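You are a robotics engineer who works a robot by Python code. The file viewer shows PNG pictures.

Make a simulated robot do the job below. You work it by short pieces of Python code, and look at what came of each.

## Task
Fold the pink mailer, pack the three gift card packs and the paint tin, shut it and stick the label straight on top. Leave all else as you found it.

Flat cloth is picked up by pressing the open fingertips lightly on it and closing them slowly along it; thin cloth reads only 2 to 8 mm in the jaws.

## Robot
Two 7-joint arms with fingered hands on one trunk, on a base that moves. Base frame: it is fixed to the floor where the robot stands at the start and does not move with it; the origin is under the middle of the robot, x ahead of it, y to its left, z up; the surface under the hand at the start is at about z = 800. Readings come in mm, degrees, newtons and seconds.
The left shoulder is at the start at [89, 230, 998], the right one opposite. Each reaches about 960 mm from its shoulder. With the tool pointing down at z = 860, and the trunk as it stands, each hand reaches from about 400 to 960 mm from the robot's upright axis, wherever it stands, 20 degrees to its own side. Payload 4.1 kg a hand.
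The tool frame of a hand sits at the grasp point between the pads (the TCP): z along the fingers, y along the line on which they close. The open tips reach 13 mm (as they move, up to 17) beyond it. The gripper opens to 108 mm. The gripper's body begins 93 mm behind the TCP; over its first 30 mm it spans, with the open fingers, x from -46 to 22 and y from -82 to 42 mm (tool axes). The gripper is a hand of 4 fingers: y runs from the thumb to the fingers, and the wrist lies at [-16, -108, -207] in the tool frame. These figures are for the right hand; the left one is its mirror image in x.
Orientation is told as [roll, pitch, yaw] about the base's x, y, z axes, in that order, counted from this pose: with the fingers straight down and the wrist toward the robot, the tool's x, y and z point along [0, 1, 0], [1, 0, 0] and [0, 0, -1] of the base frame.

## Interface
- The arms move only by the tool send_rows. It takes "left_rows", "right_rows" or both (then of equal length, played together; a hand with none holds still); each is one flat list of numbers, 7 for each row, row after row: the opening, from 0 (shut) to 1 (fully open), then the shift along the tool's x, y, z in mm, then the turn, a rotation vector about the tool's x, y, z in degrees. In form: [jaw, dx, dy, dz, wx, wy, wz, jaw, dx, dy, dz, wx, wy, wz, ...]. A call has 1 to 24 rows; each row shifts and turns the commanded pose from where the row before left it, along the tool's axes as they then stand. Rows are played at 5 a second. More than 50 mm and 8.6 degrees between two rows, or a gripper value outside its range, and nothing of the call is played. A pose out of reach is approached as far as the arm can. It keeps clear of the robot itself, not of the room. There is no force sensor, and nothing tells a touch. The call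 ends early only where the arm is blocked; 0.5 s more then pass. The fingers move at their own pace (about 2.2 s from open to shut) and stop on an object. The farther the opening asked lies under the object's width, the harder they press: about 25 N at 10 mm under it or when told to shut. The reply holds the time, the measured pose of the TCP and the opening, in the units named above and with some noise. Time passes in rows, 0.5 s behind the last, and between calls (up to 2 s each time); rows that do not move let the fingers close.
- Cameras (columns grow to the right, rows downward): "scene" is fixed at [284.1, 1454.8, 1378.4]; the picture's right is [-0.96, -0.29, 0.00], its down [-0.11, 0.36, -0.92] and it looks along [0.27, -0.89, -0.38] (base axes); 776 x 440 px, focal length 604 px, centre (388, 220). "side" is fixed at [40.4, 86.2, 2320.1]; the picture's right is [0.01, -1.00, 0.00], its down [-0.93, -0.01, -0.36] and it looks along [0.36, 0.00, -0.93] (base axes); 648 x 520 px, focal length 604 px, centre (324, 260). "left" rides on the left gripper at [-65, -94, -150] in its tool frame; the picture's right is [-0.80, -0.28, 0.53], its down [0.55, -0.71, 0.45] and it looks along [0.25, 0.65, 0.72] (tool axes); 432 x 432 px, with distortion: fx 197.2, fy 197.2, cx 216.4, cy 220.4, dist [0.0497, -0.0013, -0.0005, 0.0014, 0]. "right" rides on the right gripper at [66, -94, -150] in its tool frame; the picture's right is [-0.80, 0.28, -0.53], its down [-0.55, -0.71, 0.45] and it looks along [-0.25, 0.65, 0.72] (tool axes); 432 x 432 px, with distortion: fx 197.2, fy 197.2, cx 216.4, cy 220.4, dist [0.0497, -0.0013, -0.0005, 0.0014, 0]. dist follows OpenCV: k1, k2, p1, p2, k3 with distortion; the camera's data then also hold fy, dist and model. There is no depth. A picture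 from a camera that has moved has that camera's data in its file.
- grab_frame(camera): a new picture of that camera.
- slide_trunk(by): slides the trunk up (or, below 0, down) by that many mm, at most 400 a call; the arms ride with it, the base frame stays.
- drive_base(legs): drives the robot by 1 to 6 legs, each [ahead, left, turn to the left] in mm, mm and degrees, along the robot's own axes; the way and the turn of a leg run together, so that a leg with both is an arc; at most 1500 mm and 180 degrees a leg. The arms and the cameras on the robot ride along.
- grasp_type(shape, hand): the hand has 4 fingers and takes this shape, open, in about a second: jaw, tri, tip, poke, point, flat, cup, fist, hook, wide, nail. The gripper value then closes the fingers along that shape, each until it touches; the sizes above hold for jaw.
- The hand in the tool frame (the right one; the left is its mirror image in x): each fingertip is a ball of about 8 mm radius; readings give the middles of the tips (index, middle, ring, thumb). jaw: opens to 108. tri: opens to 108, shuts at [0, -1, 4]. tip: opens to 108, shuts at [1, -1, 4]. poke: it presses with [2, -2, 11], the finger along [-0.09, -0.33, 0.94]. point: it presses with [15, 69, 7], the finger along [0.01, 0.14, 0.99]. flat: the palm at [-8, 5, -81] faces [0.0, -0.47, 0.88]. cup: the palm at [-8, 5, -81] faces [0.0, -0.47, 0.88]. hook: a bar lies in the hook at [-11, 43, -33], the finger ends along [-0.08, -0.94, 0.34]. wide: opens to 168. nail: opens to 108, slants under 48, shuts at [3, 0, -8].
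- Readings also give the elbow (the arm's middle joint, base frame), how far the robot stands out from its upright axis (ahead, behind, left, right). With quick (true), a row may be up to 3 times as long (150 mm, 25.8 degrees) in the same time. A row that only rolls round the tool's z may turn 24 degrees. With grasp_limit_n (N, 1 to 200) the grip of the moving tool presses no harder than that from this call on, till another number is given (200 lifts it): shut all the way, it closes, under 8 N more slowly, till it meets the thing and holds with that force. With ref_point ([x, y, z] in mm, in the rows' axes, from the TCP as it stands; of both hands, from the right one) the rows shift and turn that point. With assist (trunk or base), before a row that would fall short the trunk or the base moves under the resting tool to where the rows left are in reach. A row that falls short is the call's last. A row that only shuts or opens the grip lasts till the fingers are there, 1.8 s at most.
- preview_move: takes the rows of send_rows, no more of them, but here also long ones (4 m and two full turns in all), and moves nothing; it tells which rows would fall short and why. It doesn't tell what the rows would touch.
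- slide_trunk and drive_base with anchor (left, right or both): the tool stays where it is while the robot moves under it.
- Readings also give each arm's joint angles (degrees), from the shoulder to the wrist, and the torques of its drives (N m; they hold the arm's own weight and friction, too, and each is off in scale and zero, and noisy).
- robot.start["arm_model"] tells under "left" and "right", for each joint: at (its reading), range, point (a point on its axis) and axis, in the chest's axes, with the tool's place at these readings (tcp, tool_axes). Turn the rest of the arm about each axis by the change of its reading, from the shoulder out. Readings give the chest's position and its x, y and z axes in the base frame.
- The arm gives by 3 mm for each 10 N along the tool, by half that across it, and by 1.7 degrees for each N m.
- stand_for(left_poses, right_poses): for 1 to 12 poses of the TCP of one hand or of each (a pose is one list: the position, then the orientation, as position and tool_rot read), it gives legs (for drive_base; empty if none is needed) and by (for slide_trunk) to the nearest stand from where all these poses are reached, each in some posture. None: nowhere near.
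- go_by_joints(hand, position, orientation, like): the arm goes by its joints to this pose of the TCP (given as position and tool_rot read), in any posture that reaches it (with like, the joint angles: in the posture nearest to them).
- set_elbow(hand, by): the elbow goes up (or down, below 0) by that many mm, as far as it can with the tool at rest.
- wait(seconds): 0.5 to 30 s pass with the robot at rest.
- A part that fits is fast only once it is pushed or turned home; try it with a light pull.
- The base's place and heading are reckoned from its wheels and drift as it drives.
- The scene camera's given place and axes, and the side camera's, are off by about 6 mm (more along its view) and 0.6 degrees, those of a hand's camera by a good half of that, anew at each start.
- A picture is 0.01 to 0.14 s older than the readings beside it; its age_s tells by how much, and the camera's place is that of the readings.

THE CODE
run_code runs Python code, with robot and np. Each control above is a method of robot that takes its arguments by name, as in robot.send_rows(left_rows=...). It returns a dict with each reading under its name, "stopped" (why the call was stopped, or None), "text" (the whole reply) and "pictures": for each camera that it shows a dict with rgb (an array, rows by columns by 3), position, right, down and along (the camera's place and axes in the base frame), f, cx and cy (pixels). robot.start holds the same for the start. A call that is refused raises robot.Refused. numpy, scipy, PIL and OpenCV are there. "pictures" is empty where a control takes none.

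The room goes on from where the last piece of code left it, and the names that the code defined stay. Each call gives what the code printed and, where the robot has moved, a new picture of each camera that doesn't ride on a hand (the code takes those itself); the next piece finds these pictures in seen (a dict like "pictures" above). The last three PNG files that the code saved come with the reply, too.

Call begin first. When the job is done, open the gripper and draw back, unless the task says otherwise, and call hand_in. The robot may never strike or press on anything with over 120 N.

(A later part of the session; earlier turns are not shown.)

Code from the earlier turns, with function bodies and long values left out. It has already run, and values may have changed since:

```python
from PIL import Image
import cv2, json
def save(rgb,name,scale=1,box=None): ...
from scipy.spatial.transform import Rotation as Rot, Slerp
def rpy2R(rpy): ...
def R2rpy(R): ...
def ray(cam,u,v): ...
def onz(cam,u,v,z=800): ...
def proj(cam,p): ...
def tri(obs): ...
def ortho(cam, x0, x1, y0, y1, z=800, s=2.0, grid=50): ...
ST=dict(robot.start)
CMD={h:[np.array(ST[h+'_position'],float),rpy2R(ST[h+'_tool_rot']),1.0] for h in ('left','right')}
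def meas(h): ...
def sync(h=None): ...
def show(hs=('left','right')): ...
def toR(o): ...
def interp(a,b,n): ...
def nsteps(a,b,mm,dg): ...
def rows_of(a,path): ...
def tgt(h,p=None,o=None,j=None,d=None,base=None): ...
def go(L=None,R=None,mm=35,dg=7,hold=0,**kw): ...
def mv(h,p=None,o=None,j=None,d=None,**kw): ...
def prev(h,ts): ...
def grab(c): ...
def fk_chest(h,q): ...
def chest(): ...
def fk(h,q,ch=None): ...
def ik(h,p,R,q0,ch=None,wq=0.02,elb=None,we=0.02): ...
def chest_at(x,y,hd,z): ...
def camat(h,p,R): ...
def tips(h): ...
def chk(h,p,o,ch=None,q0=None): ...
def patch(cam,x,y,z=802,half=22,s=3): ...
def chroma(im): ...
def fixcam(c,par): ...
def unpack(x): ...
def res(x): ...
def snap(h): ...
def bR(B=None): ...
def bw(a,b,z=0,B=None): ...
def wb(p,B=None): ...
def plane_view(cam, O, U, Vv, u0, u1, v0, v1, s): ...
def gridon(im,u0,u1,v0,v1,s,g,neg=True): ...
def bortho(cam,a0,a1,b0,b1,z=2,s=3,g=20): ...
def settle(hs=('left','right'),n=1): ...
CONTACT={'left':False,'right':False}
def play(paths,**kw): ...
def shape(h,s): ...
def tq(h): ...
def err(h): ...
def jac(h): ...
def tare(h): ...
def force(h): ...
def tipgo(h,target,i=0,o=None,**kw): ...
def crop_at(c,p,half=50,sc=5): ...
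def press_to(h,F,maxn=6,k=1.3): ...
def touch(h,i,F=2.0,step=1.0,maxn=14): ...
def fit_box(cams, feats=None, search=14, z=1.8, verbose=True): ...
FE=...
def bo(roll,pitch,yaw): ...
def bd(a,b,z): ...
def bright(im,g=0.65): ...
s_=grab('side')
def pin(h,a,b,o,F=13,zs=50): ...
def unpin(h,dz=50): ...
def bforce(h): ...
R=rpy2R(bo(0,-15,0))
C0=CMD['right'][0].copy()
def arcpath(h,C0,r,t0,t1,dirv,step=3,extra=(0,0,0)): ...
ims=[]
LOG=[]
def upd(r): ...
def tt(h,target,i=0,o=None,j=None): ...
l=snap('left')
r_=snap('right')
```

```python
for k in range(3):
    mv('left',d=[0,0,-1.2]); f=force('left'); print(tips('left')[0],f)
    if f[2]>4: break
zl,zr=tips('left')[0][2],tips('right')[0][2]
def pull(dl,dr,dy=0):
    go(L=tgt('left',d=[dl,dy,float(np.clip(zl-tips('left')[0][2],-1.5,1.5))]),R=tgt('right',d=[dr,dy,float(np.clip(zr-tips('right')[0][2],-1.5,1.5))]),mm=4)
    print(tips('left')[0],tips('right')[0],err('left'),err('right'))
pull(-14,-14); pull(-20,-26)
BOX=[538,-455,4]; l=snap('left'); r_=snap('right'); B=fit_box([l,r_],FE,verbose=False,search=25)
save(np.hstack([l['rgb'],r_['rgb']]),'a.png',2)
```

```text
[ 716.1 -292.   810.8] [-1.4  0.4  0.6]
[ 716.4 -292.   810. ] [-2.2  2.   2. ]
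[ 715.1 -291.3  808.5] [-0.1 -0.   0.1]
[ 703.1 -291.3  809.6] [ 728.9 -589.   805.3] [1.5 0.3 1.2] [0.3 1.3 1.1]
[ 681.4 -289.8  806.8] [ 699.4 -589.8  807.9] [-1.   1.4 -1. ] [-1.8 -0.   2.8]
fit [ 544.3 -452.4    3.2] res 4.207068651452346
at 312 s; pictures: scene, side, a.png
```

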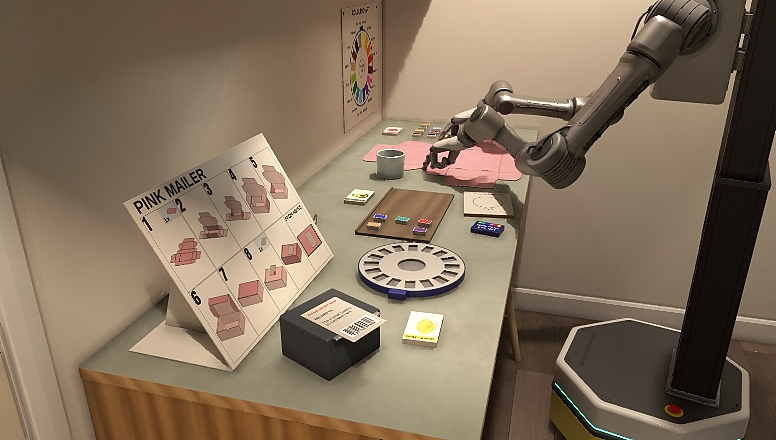

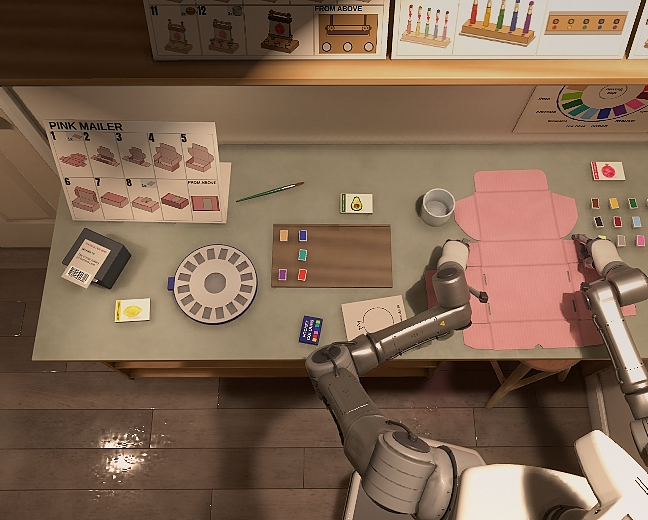

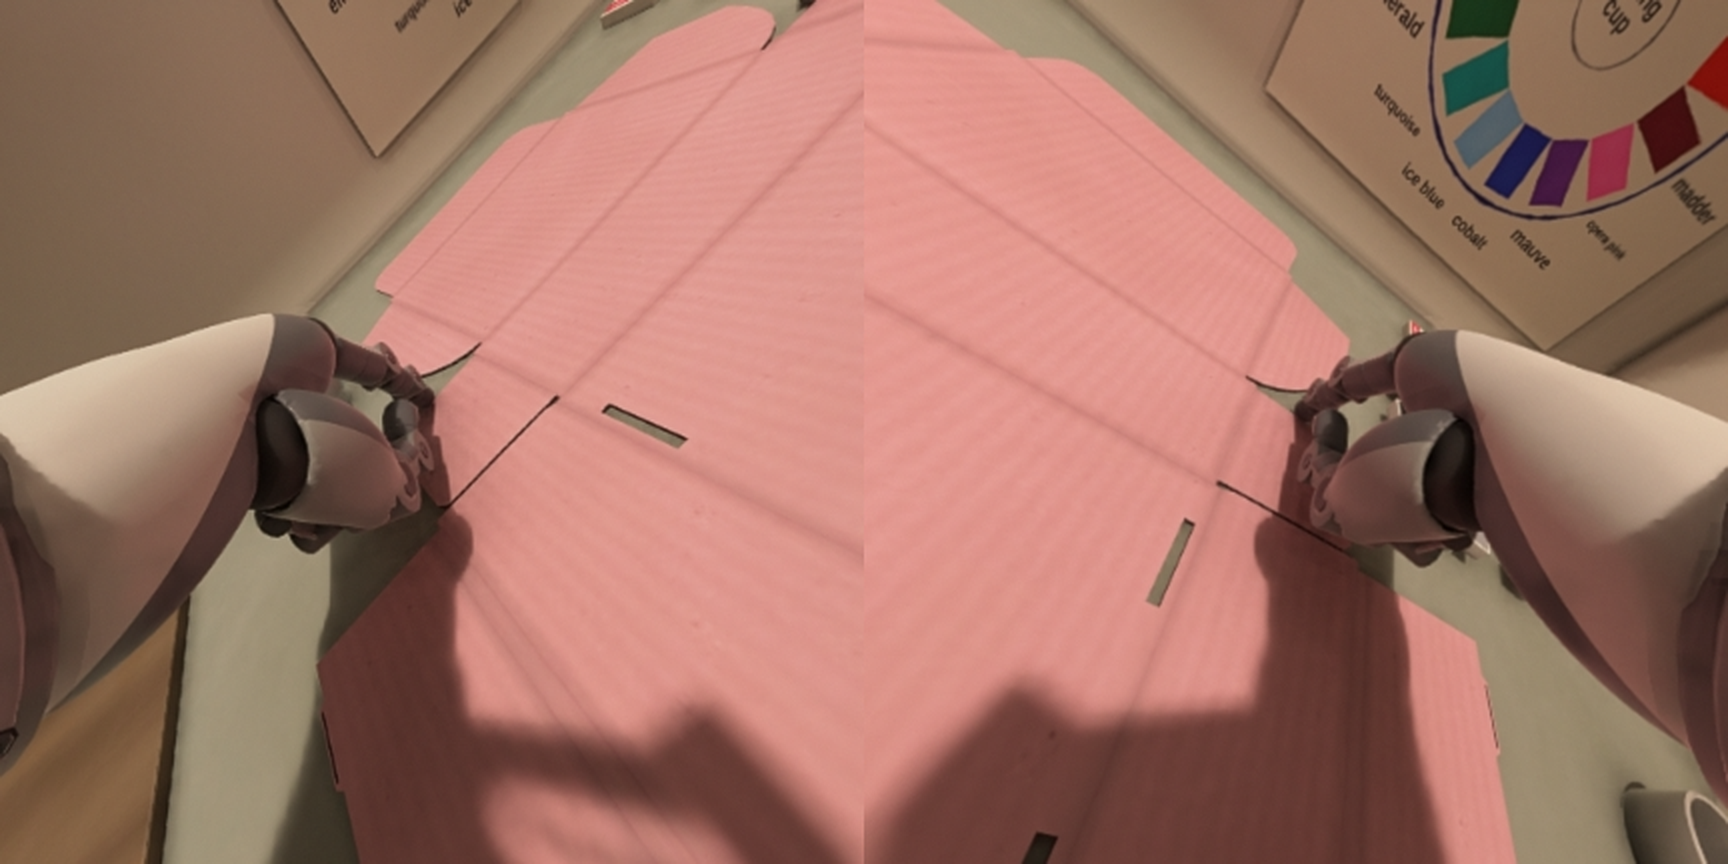

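```python
zl,zr=807.0,806.0
pull(-25,-31); pull(-28,-33); pull(-28,-32)
BOX=[460,-450,1]; l=snap('left'); r_=snap('right'); B=fit_box([l,r_],FE,verbose=False,search=25)
save(np.hstack([l['rgb'],r_['rgb']]),'a.png',2); show()
```

```text
[ 655.1 -289.2  805.8] [ 671.  -588.5  806.2] [ 0.6  0.4 -0.7] [-1.2  1.5  2.5]
[ 628.  -290.5  810.4] [ 637.5 -588.5  805.6] [-0.6  0.6  1.6] [-0.3  1.4  1.8]
[ 600.9 -291.1  808.3] [ 605.7 -591.9  807. ] [-0.9 -0.1  0.3] [-0.1 -2.   2.8]
fit [ 460.7 -438.6   -2.1] res 3.590679465809899
left [537.9, -259.5, 798.4] [0.0, -8.1, -14.9] w 0.1 err [-0.9 -0.1  0.3] elb [244.6, 82.2, 950.4] q [19.4, 29.5, -52.3, 107.7, -6.0, -70.3, 62.5]
right [539.3, -607.6, 797.3] [-0.1, -8.3, 0.1] w 103.7 err [-0.1 -2.   2.8] elb [64.2, -664.4, 936.3] q [15.7, 23.3, -26.3, 98.4, 11.2, -58.5, 23.7]
t 318.6 stopped None base [-57.9, -255.3, -12.2] chest [-54.8, -260.4, 1269.1] out [729.0, 289.0, 475.0, 451.0]
at 319 s; pictures: scene, side, a.png
```

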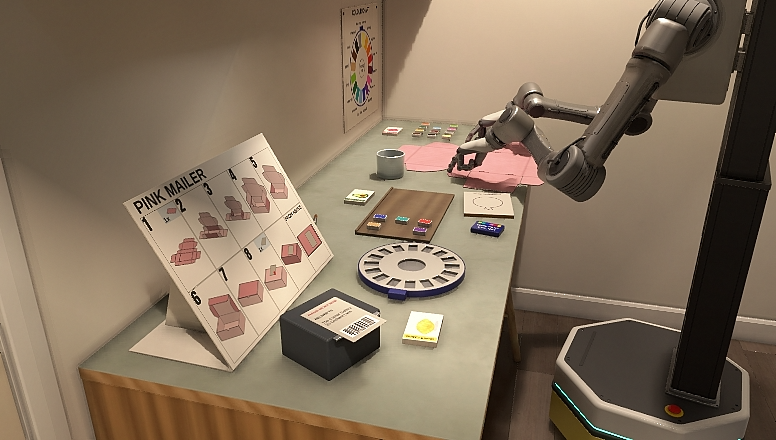

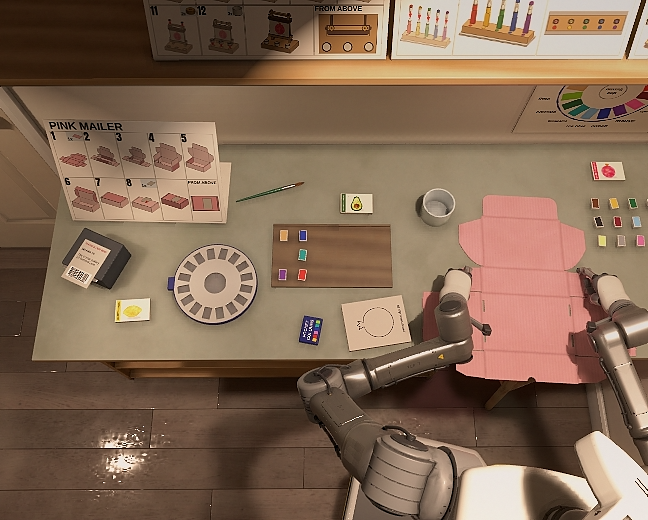

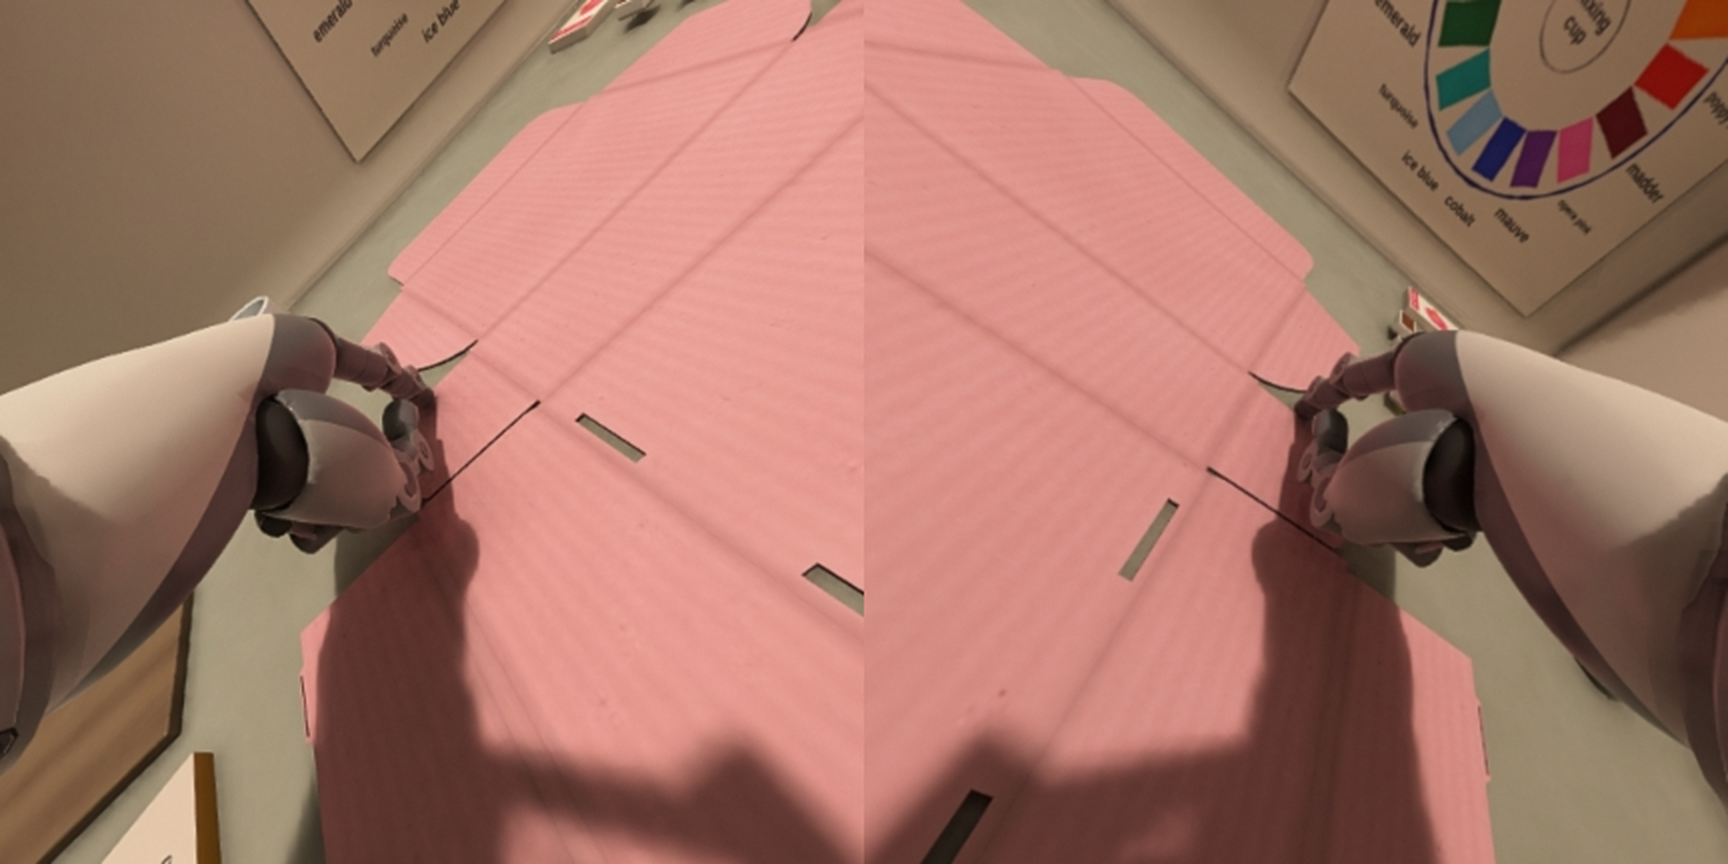

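```python
BOX=B
mv('left',d=[0,0,12],mm=5); CONTACT['left']=False
tipgo('left',bw(159,148,18),mm=10); tipgo('left',bw(159,148,12),mm=10); tare('left'); CONTACT['left']=True
for k in range(8):
    mv('left',d=[0,0,-1.2]); f=force('left'); print(tips('left')[0],f,err('left'))
    if f[2]>3.5: break
def pull(dl,dr,dy=0,dz=0):
    go(L=tgt('left',d=[dl,dy,dz]),R=tgt('right',d=[dr,dy,0]),mm=3)
    print(tips('left')[0],tips('right')[0],err('left'),err('right'))
pull(-20,0,-2); pull(-15,-14,-3)
BOX=[440,-445,0]; l=snap('left'); r_=snap('right'); B=fit_box([l,r_],FE,verbose=False,search=25)
save(np.hstack([l['rgb'],r_['rgb']]),'a.png',2)
```

```text
[ 623.8 -296.3  812.9] [-0.4  0.4  0.8] [-1.2  0.4  2.3]
[ 624.8 -297.7  812.3] [0.4 0.  0.3] [-0.2 -1.3  2.4]
[ 625.1 -297.1  810.1] [-0.6  1.6  1.6] [-0.  -0.8  1.5]
[ 625.  -297.4  810.1] [0.2 0.7 0.6] [-0.  -0.9  2.7]
[ 624.4 -296.6  808.3] [-0.7  1.6  1.4] [-0.7 -0.3  2.1]
[ 623.4 -298.8  807.2] [-0.3  1.7  1.4] [-1.6 -2.4  2.1]
[ 624.4 -298.8  806.8] [-1.6  2.4  2.7] [-0.6 -2.4  2.9]
[ 625.8 -298.9  806.4] [-0.4 -0.1  3. ] [-1.1 -2.3  4.2]
[ 606.5 -300.3  806.2] [ 603.4 -592.5  806.8] [-0.4 -1.8  3.8] [-2.6  0.3  2.1]
[ 589.9 -302.9  805.4] [ 592.3 -595.   807.5] [-0.7 -1.4  3.1] [-0.8 -0.1  2.8]
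fit [ 440.9 -446.6    0.4] res 2.777025124006798
at 329 s; pictures: scene, side, a.png
```

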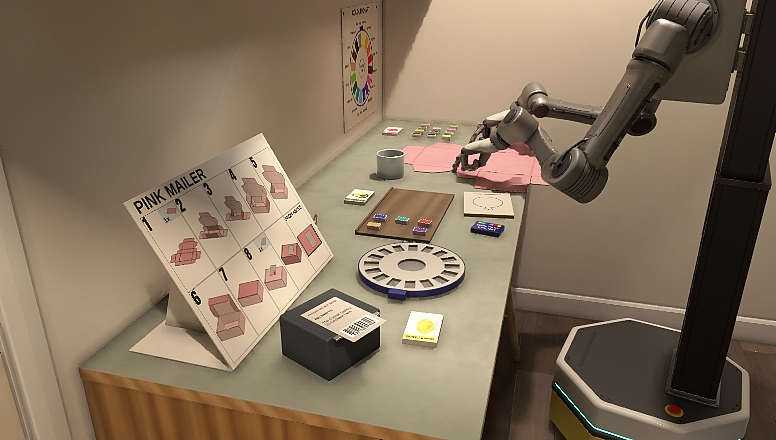

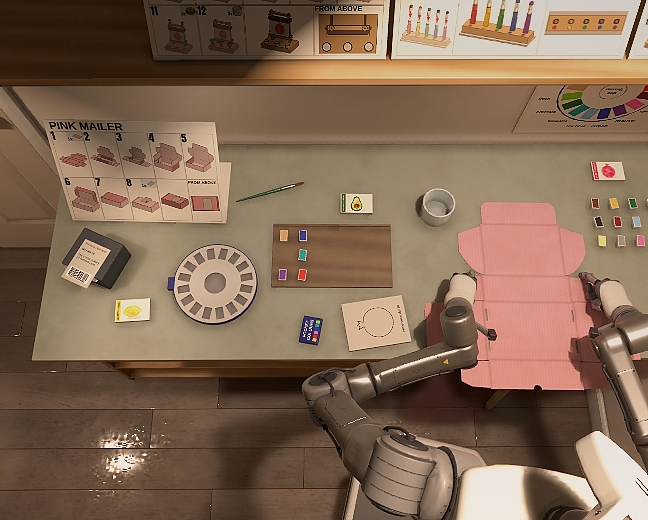

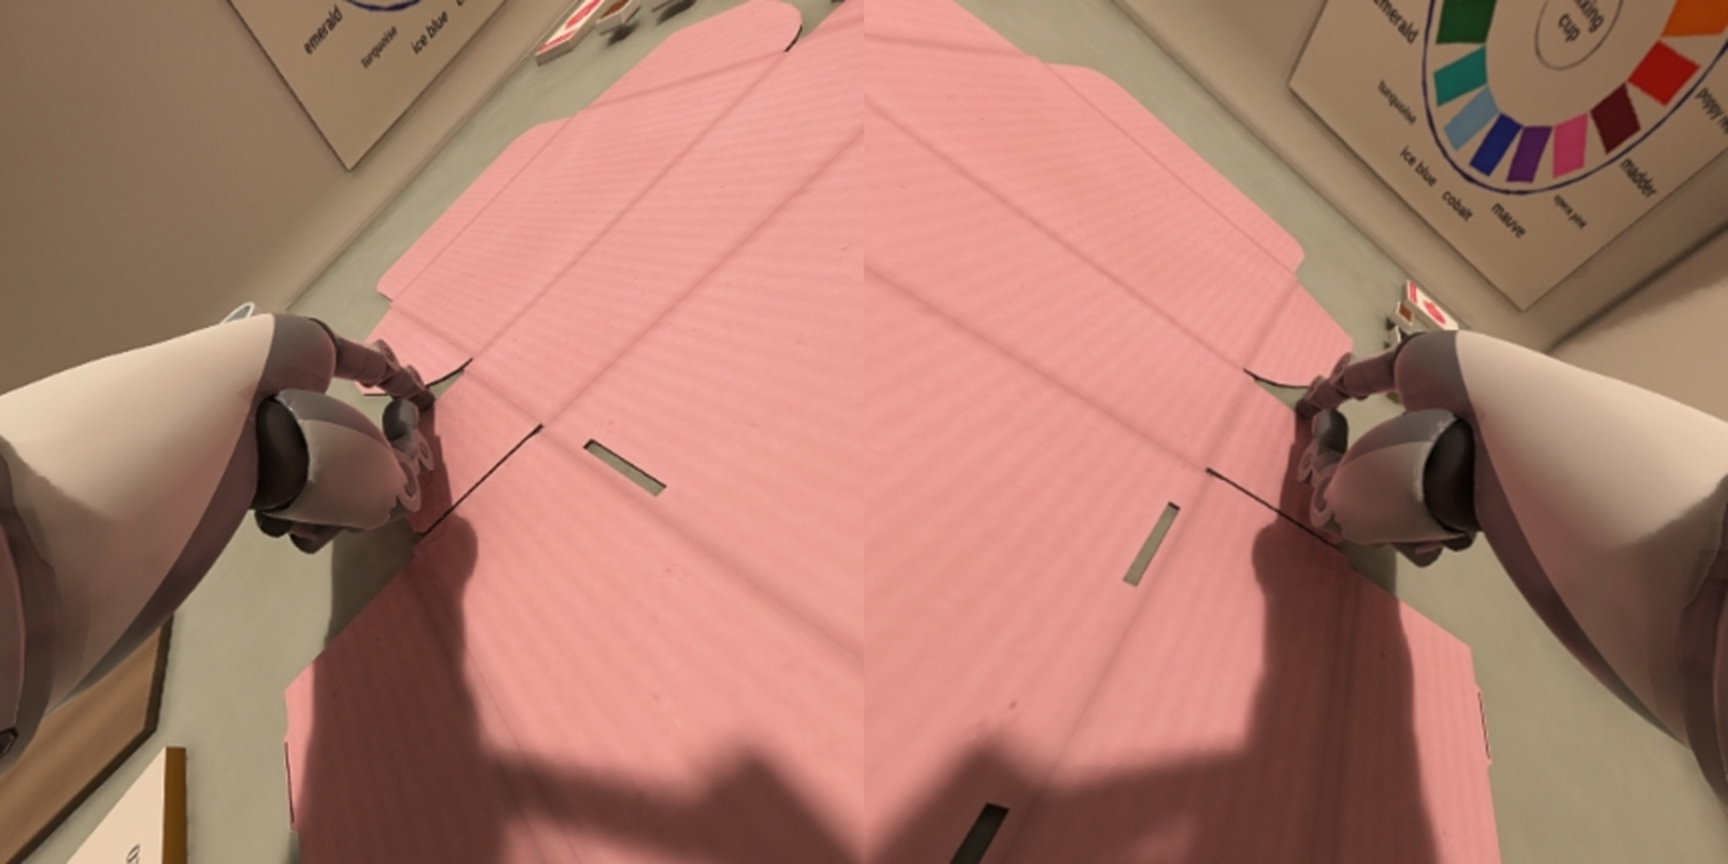

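```python
pull(-27,-27,-3)
go(L=tgt('left',d=[4,0,12]),R=tgt('right',d=[4,0,12]),mm=5); CONTACT.update(left=False,right=False)
go(L=tgt('left',[560,-240,940],[0,0,-12]),R=tgt('right',[560,-620,940],[0,0,-10]))
r=upd(robot.drive_base(legs=[[-105,-35,0]])); sync(); show()
go(L=tgt('left',[400,-240,930],[0,5,-12]),R=tgt('right',[400,-620,930],[0,5,-10])); show()
BOX=[414,-449,0.3]; l=snap('left'); r_=snap('right'); BOX=fit_box([l,r_],FE,verbose=False,search=20)
save(np.hstack([bortho(l,-170,380,0,360,s=2),bortho(r_,-170,380,-360,0,s=2)]),'a.png')
```

```text
[ 561.9 -306.2  804.9] [ 562.7 -599.2  805.8] [-1.7 -1.6  2.7] [-2.9  0.5  1.3]
left [457.4, -253.5, 936.1] [-0.1, 0.1, -12.0] w 103.6 err [0. 0. 0.] elb [210.4, 57.2, 1001.9] q [31.5, 31.5, -41.4, 119.4, 15.8, -94.9, 56.9]
right [454.0, -630.4, 937.8] [0.0, 0.2, -9.8] w 104.0 err [0. 0. 0.] elb [50.5, -690.3, 984.5] q [30.2, 23.9, -21.2, 105.5, 17.0, -89.5, 31.7]
t 337.0 stopped None base [-168.8, -273.2, -12.1] chest [-161.0, -271.6, 1268.6] out [758.0, 289.0, 480.0, 441.0]
left [397.0, -240.6, 931.0] [0.0, 4.9, -11.9] w 103.6 err [-3.  -0.6  1. ] elb [187.1, 65.4, 985.1] q [27.5, 31.4, -41.5, 127.8, 17.4, -102.9, 58.7]
right [400.9, -619.2, 930.6] [-0.1, 4.9, -10.1] w 104.0 err [0.9 0.8 0.6] elb [26.1, -688.4, 967.7] q [26.1, 24.1, -21.0, 113.3, 18.1, -97.4, 33.0]
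t 338.6 stopped None base [-168.7, -273.2, -12.1] chest [-161.5, -273.2, 1268.4] out [703.0, 289.0, 484.0, 446.0]
fit [ 409.8 -448.     0.4] res 1.4902118099087147
at 339 s; pictures: scene, side, a.png
```

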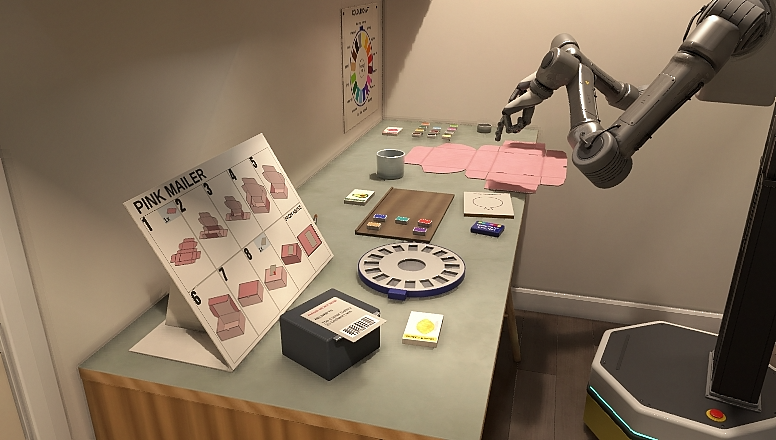

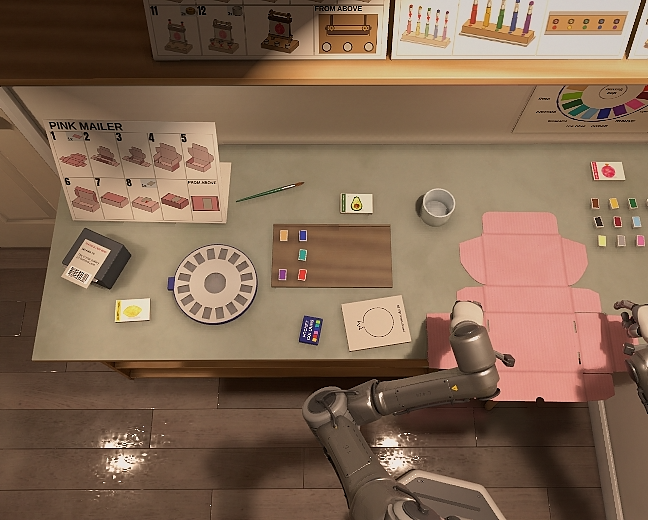

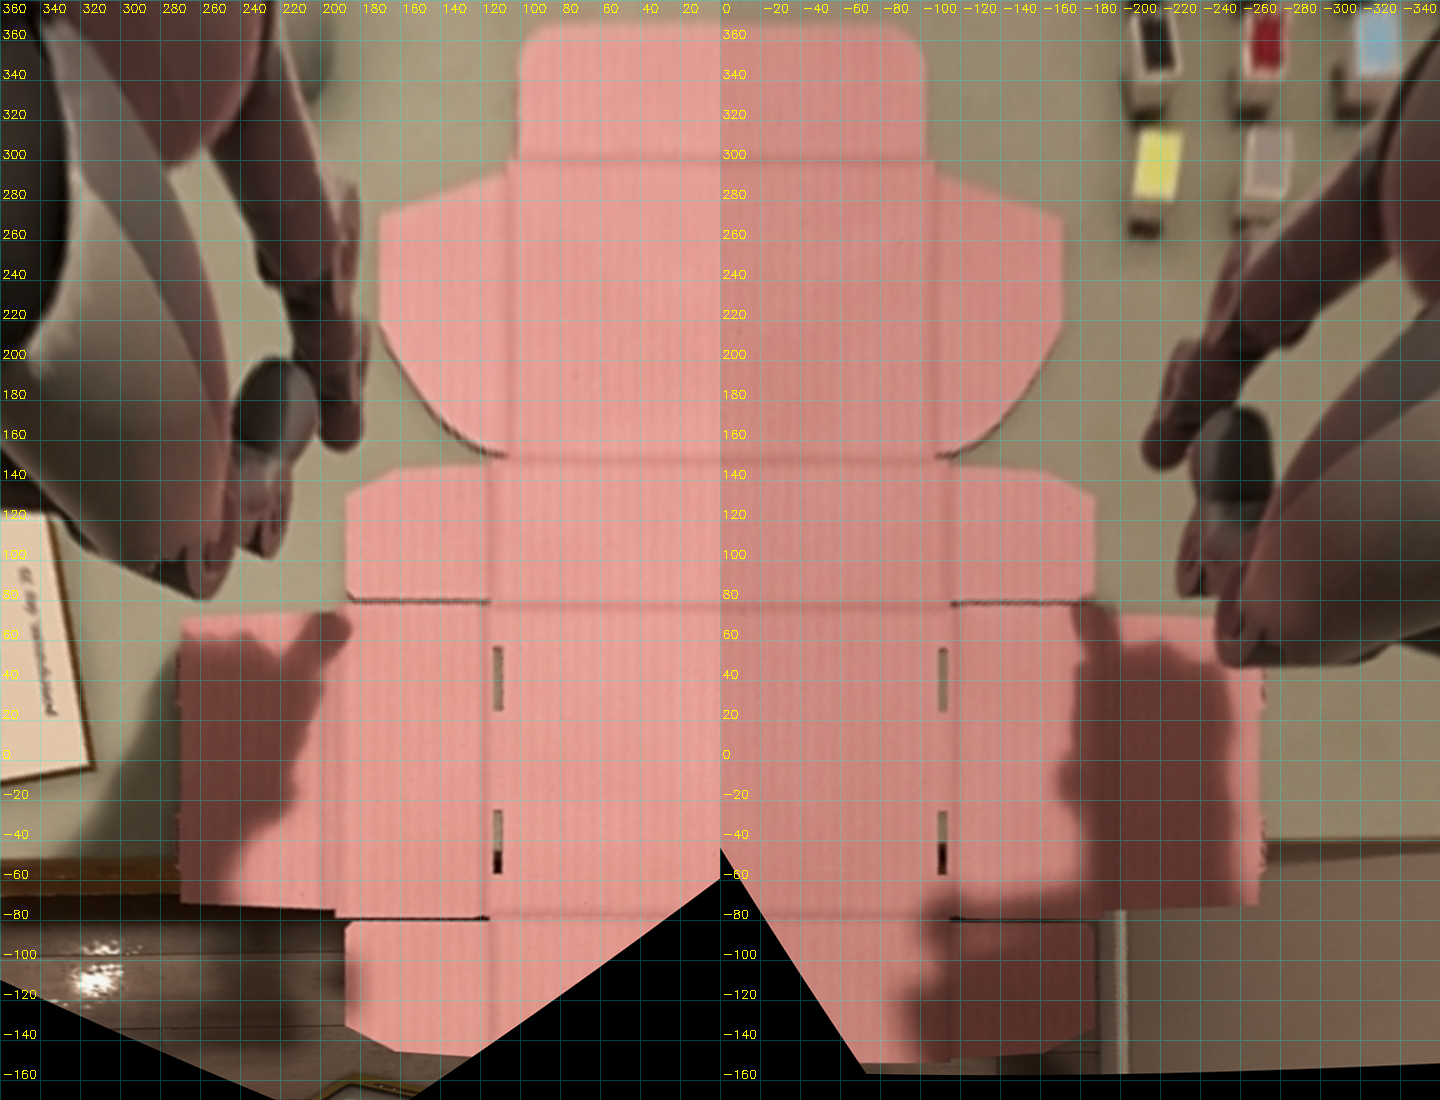

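```python
def mir(P): return [(a,-b) for a,b in P]
earF=[(-80.5,115.8),(-80.5,184),(-84,187.5),(-132,187.5),(-144.5,163),(-148,115.8)]
earB=[(-a,b) for a,b in earF]
dust=[(153,107.3),(158,125),(170,138),(190,154),(217,171),(272,171),(294,107.3)]
PAN={'base':(None,None,[(-77.3,-118.5),(-77.3,118.5),(77.3,118.5),(77.3,-118.5)]),
'F':('base',((-77.3,0),(0,1)),[(-77.3,-115.8),(-150,-115.8),(-150,-11),(-140,0),(-150,11),(-150,115.8),(-77.3,115.8)]),
'B':('base',((77.3,0),(0,-1)),[(77.3,-115.8),(150.5,-115.8),(150.5,115.8),(77.3,115.8)]),
'lid':('B',((150.5,0),(0,-1)),[(150.5,-107.3),(301,-107.3),(301,107.3),(150.5,107.3)]),
'tuck':('lid',((301,0),(0,-1)),[(301,-102.5),(350,-102.5),(363,-97),(369,-84),(369,84),(363,97),(350,102.5),(301,102.5)])}
for s_,sg,m in (('L',1,lambda P:P),('R',-1,mir)):
    PAN['eF'+s_]=('F',((0,115.8*sg),(sg,0)),m(earF)); PAN['eB'+s_]=('B',((0,115.8*sg),(sg,0)),m(earB))
    PAN['d'+s_]=('lid',((0,107.3*sg),(sg,0)),m(dust))
    PAN['o'+s_]=('base',((0,118.5*sg),(sg,0)),m([(-78.5,118.5),(-78.5,192),(78.5,192),(78.5,118.5)]))
    PAN['s'+s_]=('o'+s_,((0,192*sg),(sg,0)),m([(-75,192),(-75,198.5),(75,198.5),(75,192)]))
    PAN['i'+s_]=('s'+s_,((0,198.5*sg),(sg,0)),m([(-75,198.5),(-71,270.3),(71,270.3),(75,198.5)]))
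ANG={k:0. for k in PAN}
def ptf(k,A=None):
    A=A or ANG
    par,hg,_=PAN[k]
    if par is None: return np.eye(3),np.array([0,0,0.9])
    Rp,tp=ptf(par,A); p=np.array([*hg[0],0.]); ax=np.array([*hg[1],0.])
    Rk=Rot.from_rotvec(ax*np.radians(A[k])).as_matrix()
    return Rp@Rk, Rp@(p-Rk@p)+tp
def pp(k,a,b,n=0,A=None):
    R,t=ptf(k,A); return bw(*(R@np.array([a,b,n],float)+t))
def overlay(c,A=None,sc=2.5,names=None,gam=0.8,col=(0,255,255)):
    im=np.array(Image.fromarray(bright(c['rgb'],gam)).resize((int(c['rgb'].shape[1]*sc),int(c['rgb'].shape[0]*sc)),Image.LANCZOS))
    ov=im.copy()
    for k in (PAN if names is None else names):
        Pn=PAN[k][2]; pts=[]
        for i in range(len(Pn)):
            p0=pp(k,*Pn[i],A=A);p1=pp(k,*Pn[(i+1)%len(Pn)],A=A)
            seg=np.array([p0+(p1-p0)*t for t in np.linspace(0,1,12)])
            q=seg-c['position']; ok=(q@c['along'])/np.linalg.norm(q,axis=1)>0.45
            uv=(proj(c,seg)+0.5)*sc-0.5
            for j in range(11):
                if ok[j] and ok[j+1]: cv2.line(ov,tuple(np.round(uv[j]).astype(int)),tuple(np.round(uv[j+1]).astype(int)),col,1,cv2.LINE_AA)
    return cv2.addWeighted(im,0.4,ov,0.6,0)
shape('left','poke'); shape('right','nail'); mv('right',j=0.42,hold=3)
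print(chk('left',bw(5,65,60),bo(0,-10,-75)))
pin('left',5,65,bo(0,-10,-75),F=11)
R=rpy2R(bo(0,-35,0)); ft=np.array(ST['right_fingertips'][3]); print(ft)
print(chk('right',bw(-185,-50,-12)-R@ft,R))
tipgo('right',bw(-190,-50,60),i=3,o=R); tipgo('right',bw(-185,-50,-13),i=3,mm=15); tipgo('right',bw(-136,-50,-13),i=3,mm=10); print(wb(tips('right')[3]),wb(tips('right')[0])); show()
l=snap('left'); r_=snap('right'); save(np.hstack([overlay(l,sc=2),overlay(r_,sc=2)]),'a.png')
```

```text
(array([ 32.,  30., -47., 107.,  47., -56.,  -2.]), np.float64(0.0), array([212.,  46., 995.]))
touch left [ 412.4 -380.4  809.6] [-4.1  3.  15. ]
[ -1.2 -30.6  -8.8]
(array([-26.,   2., -25., 116., -17., -21.,  10.]), np.float64(0.0), array([-286., -479.,  913.]))
[-137.1  -50.1  -12.1] [-87.  -49.   22.6]
left [416.6, -379.2, 813.9] [-0.2, -10.2, -74.7] w 0.0 err [0.3 1.4 7.5] elb [220.3, 61.5, 1010.8] q [34.8, 33.4, -56.7, 102.1, 46.9, -44.0, 0.2]
right [303.1, -497.6, 798.3] [0.2, -35.1, 0.4] w 44.7 err [-1.1 -0.1  1. ] elb [-240.9, -547.8, 895.7] q [-16.1, 9.4, -29.7, 108.7, -34.8, -22.8, 38.0]
t 355.2 stopped None base [-168.7, -273.2, -12.1] chest [-163.7, -270.7, 1270.5] out [644.0, 289.0, 481.0, 351.0]
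at 355 s; pictures: scene, side, a.png
```

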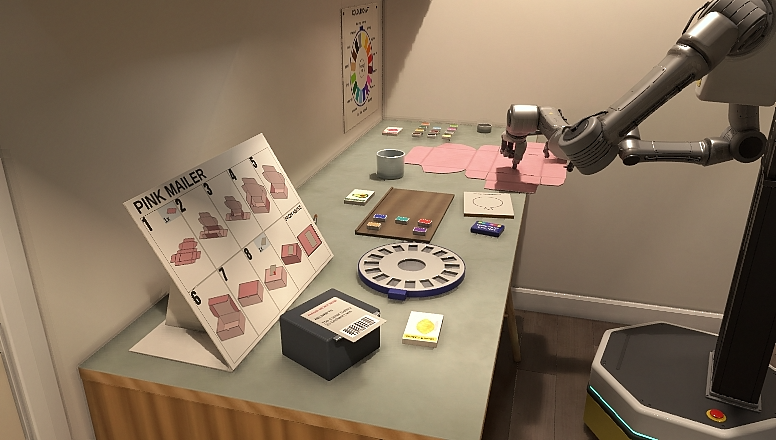

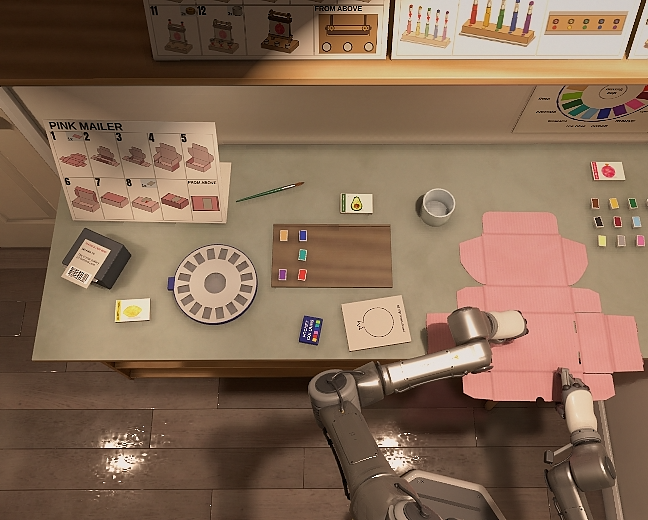

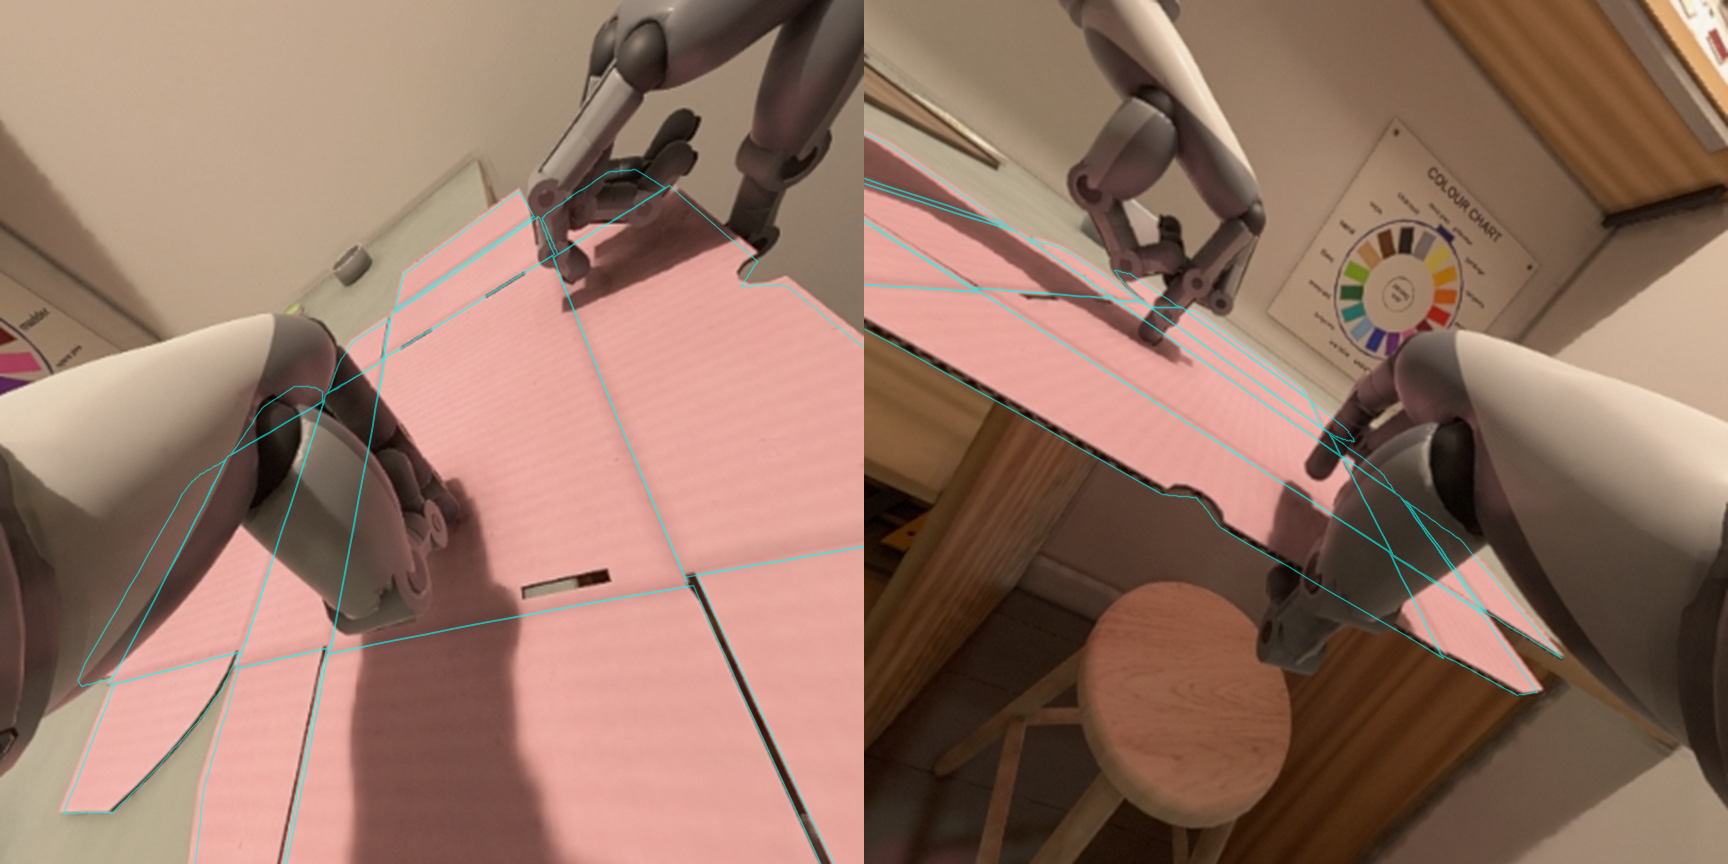

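```python
def gradmaps(c):
    if '_g' not in c:
        f=np.log(np.asarray(c['rgb']).astype(np.float32)+8); f=cv2.GaussianBlur(f,(0,0),0.9)
        c['_g']=(cv2.Sobel(f,cv2.CV_32F,1,0)/8,cv2.Sobel(f,cv2.CV_32F,0,1)/8)
    return c['_g']
def edge_score(cams,segs):
    tot=0;n=0
    for c in cams:
        gx,gy=gradmaps(c); H,W=gx.shape[:2]
        for p0,p1 in segs:
            m=max(3,int(np.linalg.norm(p1-p0)/3)); seg=p0+(p1-p0)*np.linspace(0,1,m)[:,None]
            q=seg-c['position']; ok=(q@c['along'])/np.linalg.norm(q,axis=1)>0.45
            uv=proj(c,seg); t=np.gradient(uv,axis=0); t/=np.linalg.norm(t,axis=1,keepdims=True)+1e-9
            ok&=(uv[:,0]>1)&(uv[:,0]<W-2)&(uv[:,1]>1)&(uv[:,1]<H-2)
            u=uv.astype(np.float32)[None]
            a=cv2.remap(gx,u[...,0],u[...,1],cv2.INTER_LINEAR)[0]; b=cv2.remap(gy,u[...,0],u[...,1],cv2.INTER_LINEAR)[0]
            gn=np.linalg.norm(-t[:,1:2]*a+t[:,0:1]*b,axis=1); gt=np.linalg.norm(t[:,0:1]*a+t[:,1:2]*b,axis=1)
            tot+=(np.minimum(np.maximum(gn-1.5*gt,0),0.12)*ok).sum(); n+=m
    return tot/n
def free_segs(k,A):
    Pn=PAN[k][2]; return [(pp(k,*Pn[i],A=A),pp(k,*Pn[i+1],A=A)) for i in range(len(Pn)-1)]
def scan(cams,k,lo,hi,also=(),step=1.0,set_=True):
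    sc=[]; th=np.arange(lo,hi+.01,step)
    for t in th:
        A=dict(ANG); A[k]=t; sc.append(edge_score(cams,sum([free_segs(x,A) for x in (k,)+tuple(also)],[])))
    sc=np.array(sc); pk=[i for i in np.argsort(-sc) if sc[i]>=sc[max(0,i-3):i+4].max()][:3]
    print(k,[(float(th[i]),round(float(sc[i])*100,2)) for i in pk])
    if set_: ANG[k]=float(th[pk[0]])
    return th[pk[0]]
def fpos(th,b=-50,r=58,off=9):
    t=np.radians(th); return bw(-77.3-r*np.cos(t)-off*np.sin(t),b,0.9+r*np.sin(t)-off*np.cos(t))
def tippath(h,pts,i=0,o=None): return [tt(h,p,i,o) for p in pts]
def fsweep(t0,t1,step=5,**kw):
    n=max(1,int(np.ceil(abs(t1-t0)/step))); return play({'right':tippath('right',[fpos(t,**kw) for t in np.linspace(t0,t1,n+1)[1:]],3)})
fsweep(0,45); l=snap('left'); scan([l],'F',20,70,('eFL','eFR')); i1=overlay(l,sc=1.5,names=['base','F','eFL','eFR']); print(wb(tips('right')[3]))
fsweep(45,90); l=snap('left'); scan([l],'F',60,110,('eFL','eFR')); i2=overlay(l,sc=1.5,names=['base','F','eFL','eFR']); print(wb(tips('right')[3]))
fsweep(90,25,8); l=snap('left'); scan([l],'F',10,100,('eFL','eFR')); i3=overlay(l,sc=1.5,names=['base','F','eFL','eFR'])
save(np.hstack([i1,i2,i3]),'a.png')
```

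```text
F [(34.0, 2.45), (70.0, 1.38), (49.0, 0.64)]
[-127.1  -53.6   32.6]
F [(95.0, 2.85), (107.0, 2.12), (83.0, 1.62)]
[-85.2 -47.3  62.3]
F [(97.0, 3.51), (91.0, 2.9), (82.0, 2.87)]
at 362 s; pictures: scene, side, a.png
```

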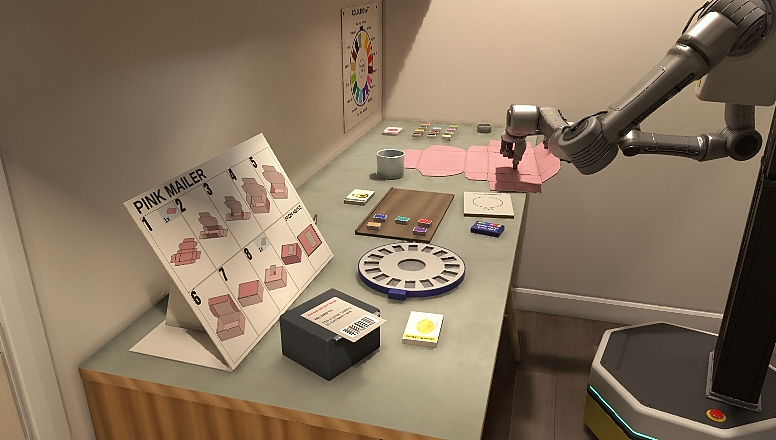

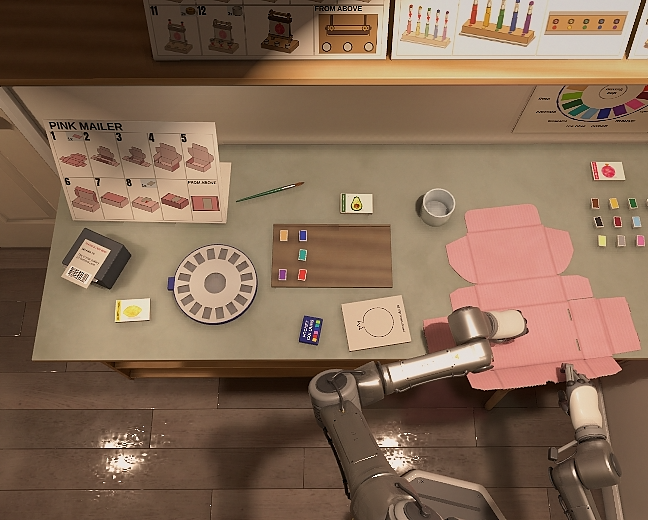

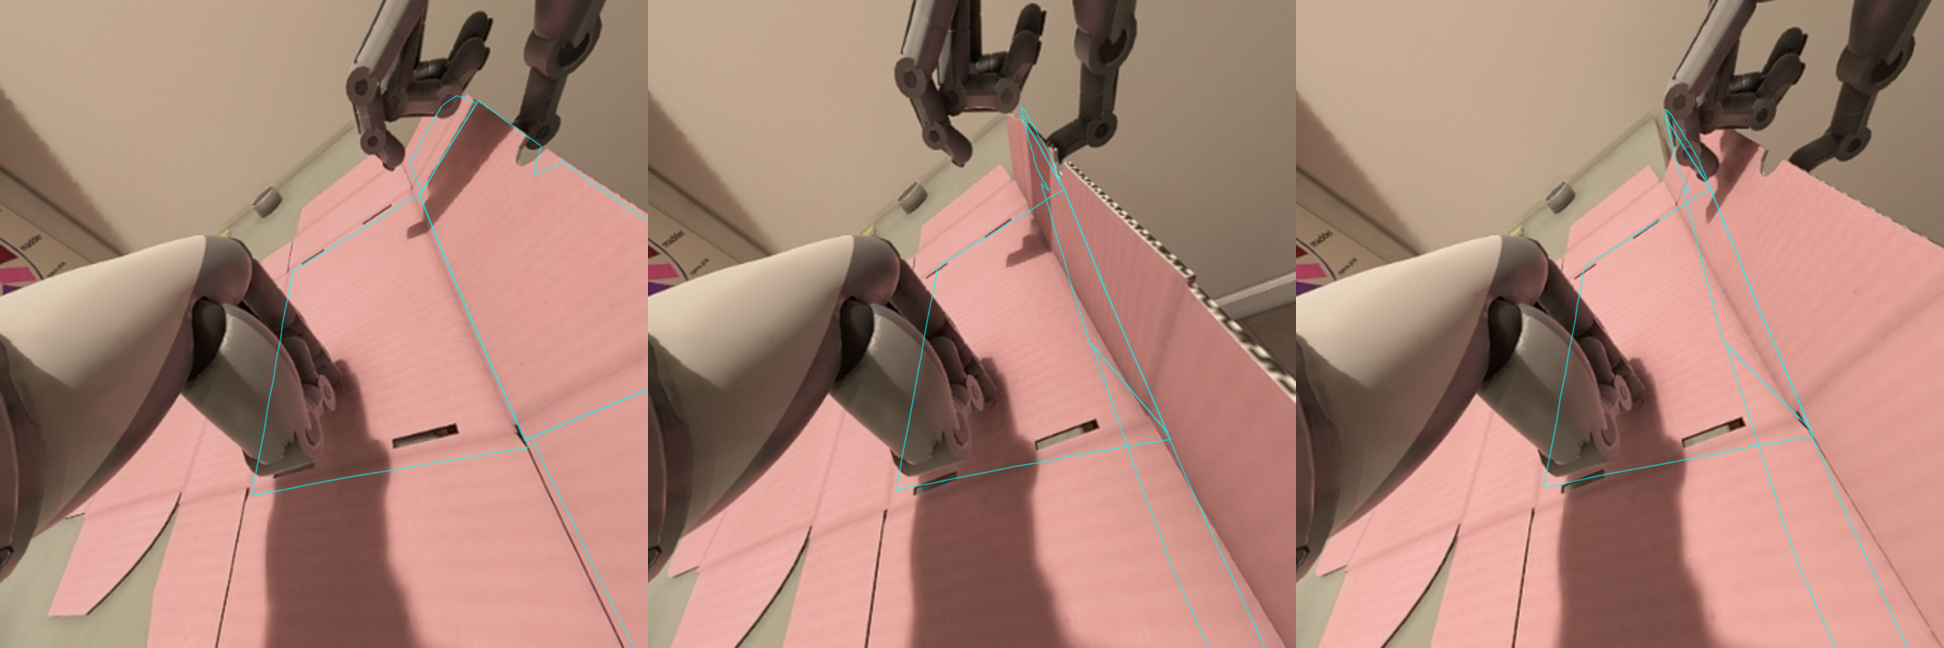

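```python
mv('right',d=bd(-10,0,70),mm=20); unpin('left')
go(L=tgt('left',[430,-240,930],[0,5,-12]),R=tgt('right',[420,-620,930],[0,5,-10]))
BOX=[417,-447,7.5]; l=snap('left'); r_=snap('right'); BOX=fit_box([l,r_],FE,verbose=False,search=20)
scan([l,r_],'F',10,100,('eFL','eFR'))
save(np.hstack([overlay(l,sc=2.2),overlay(r_,sc=2.2)]),'a.png')
```

```text
fit [ 427.7 -445.7    8. ] res 4.066436111824487
F [(40.0, 2.17), (87.0, 2.09), (13.0, 0.73)]
at 368 s; pictures: scene, side, a.png
```

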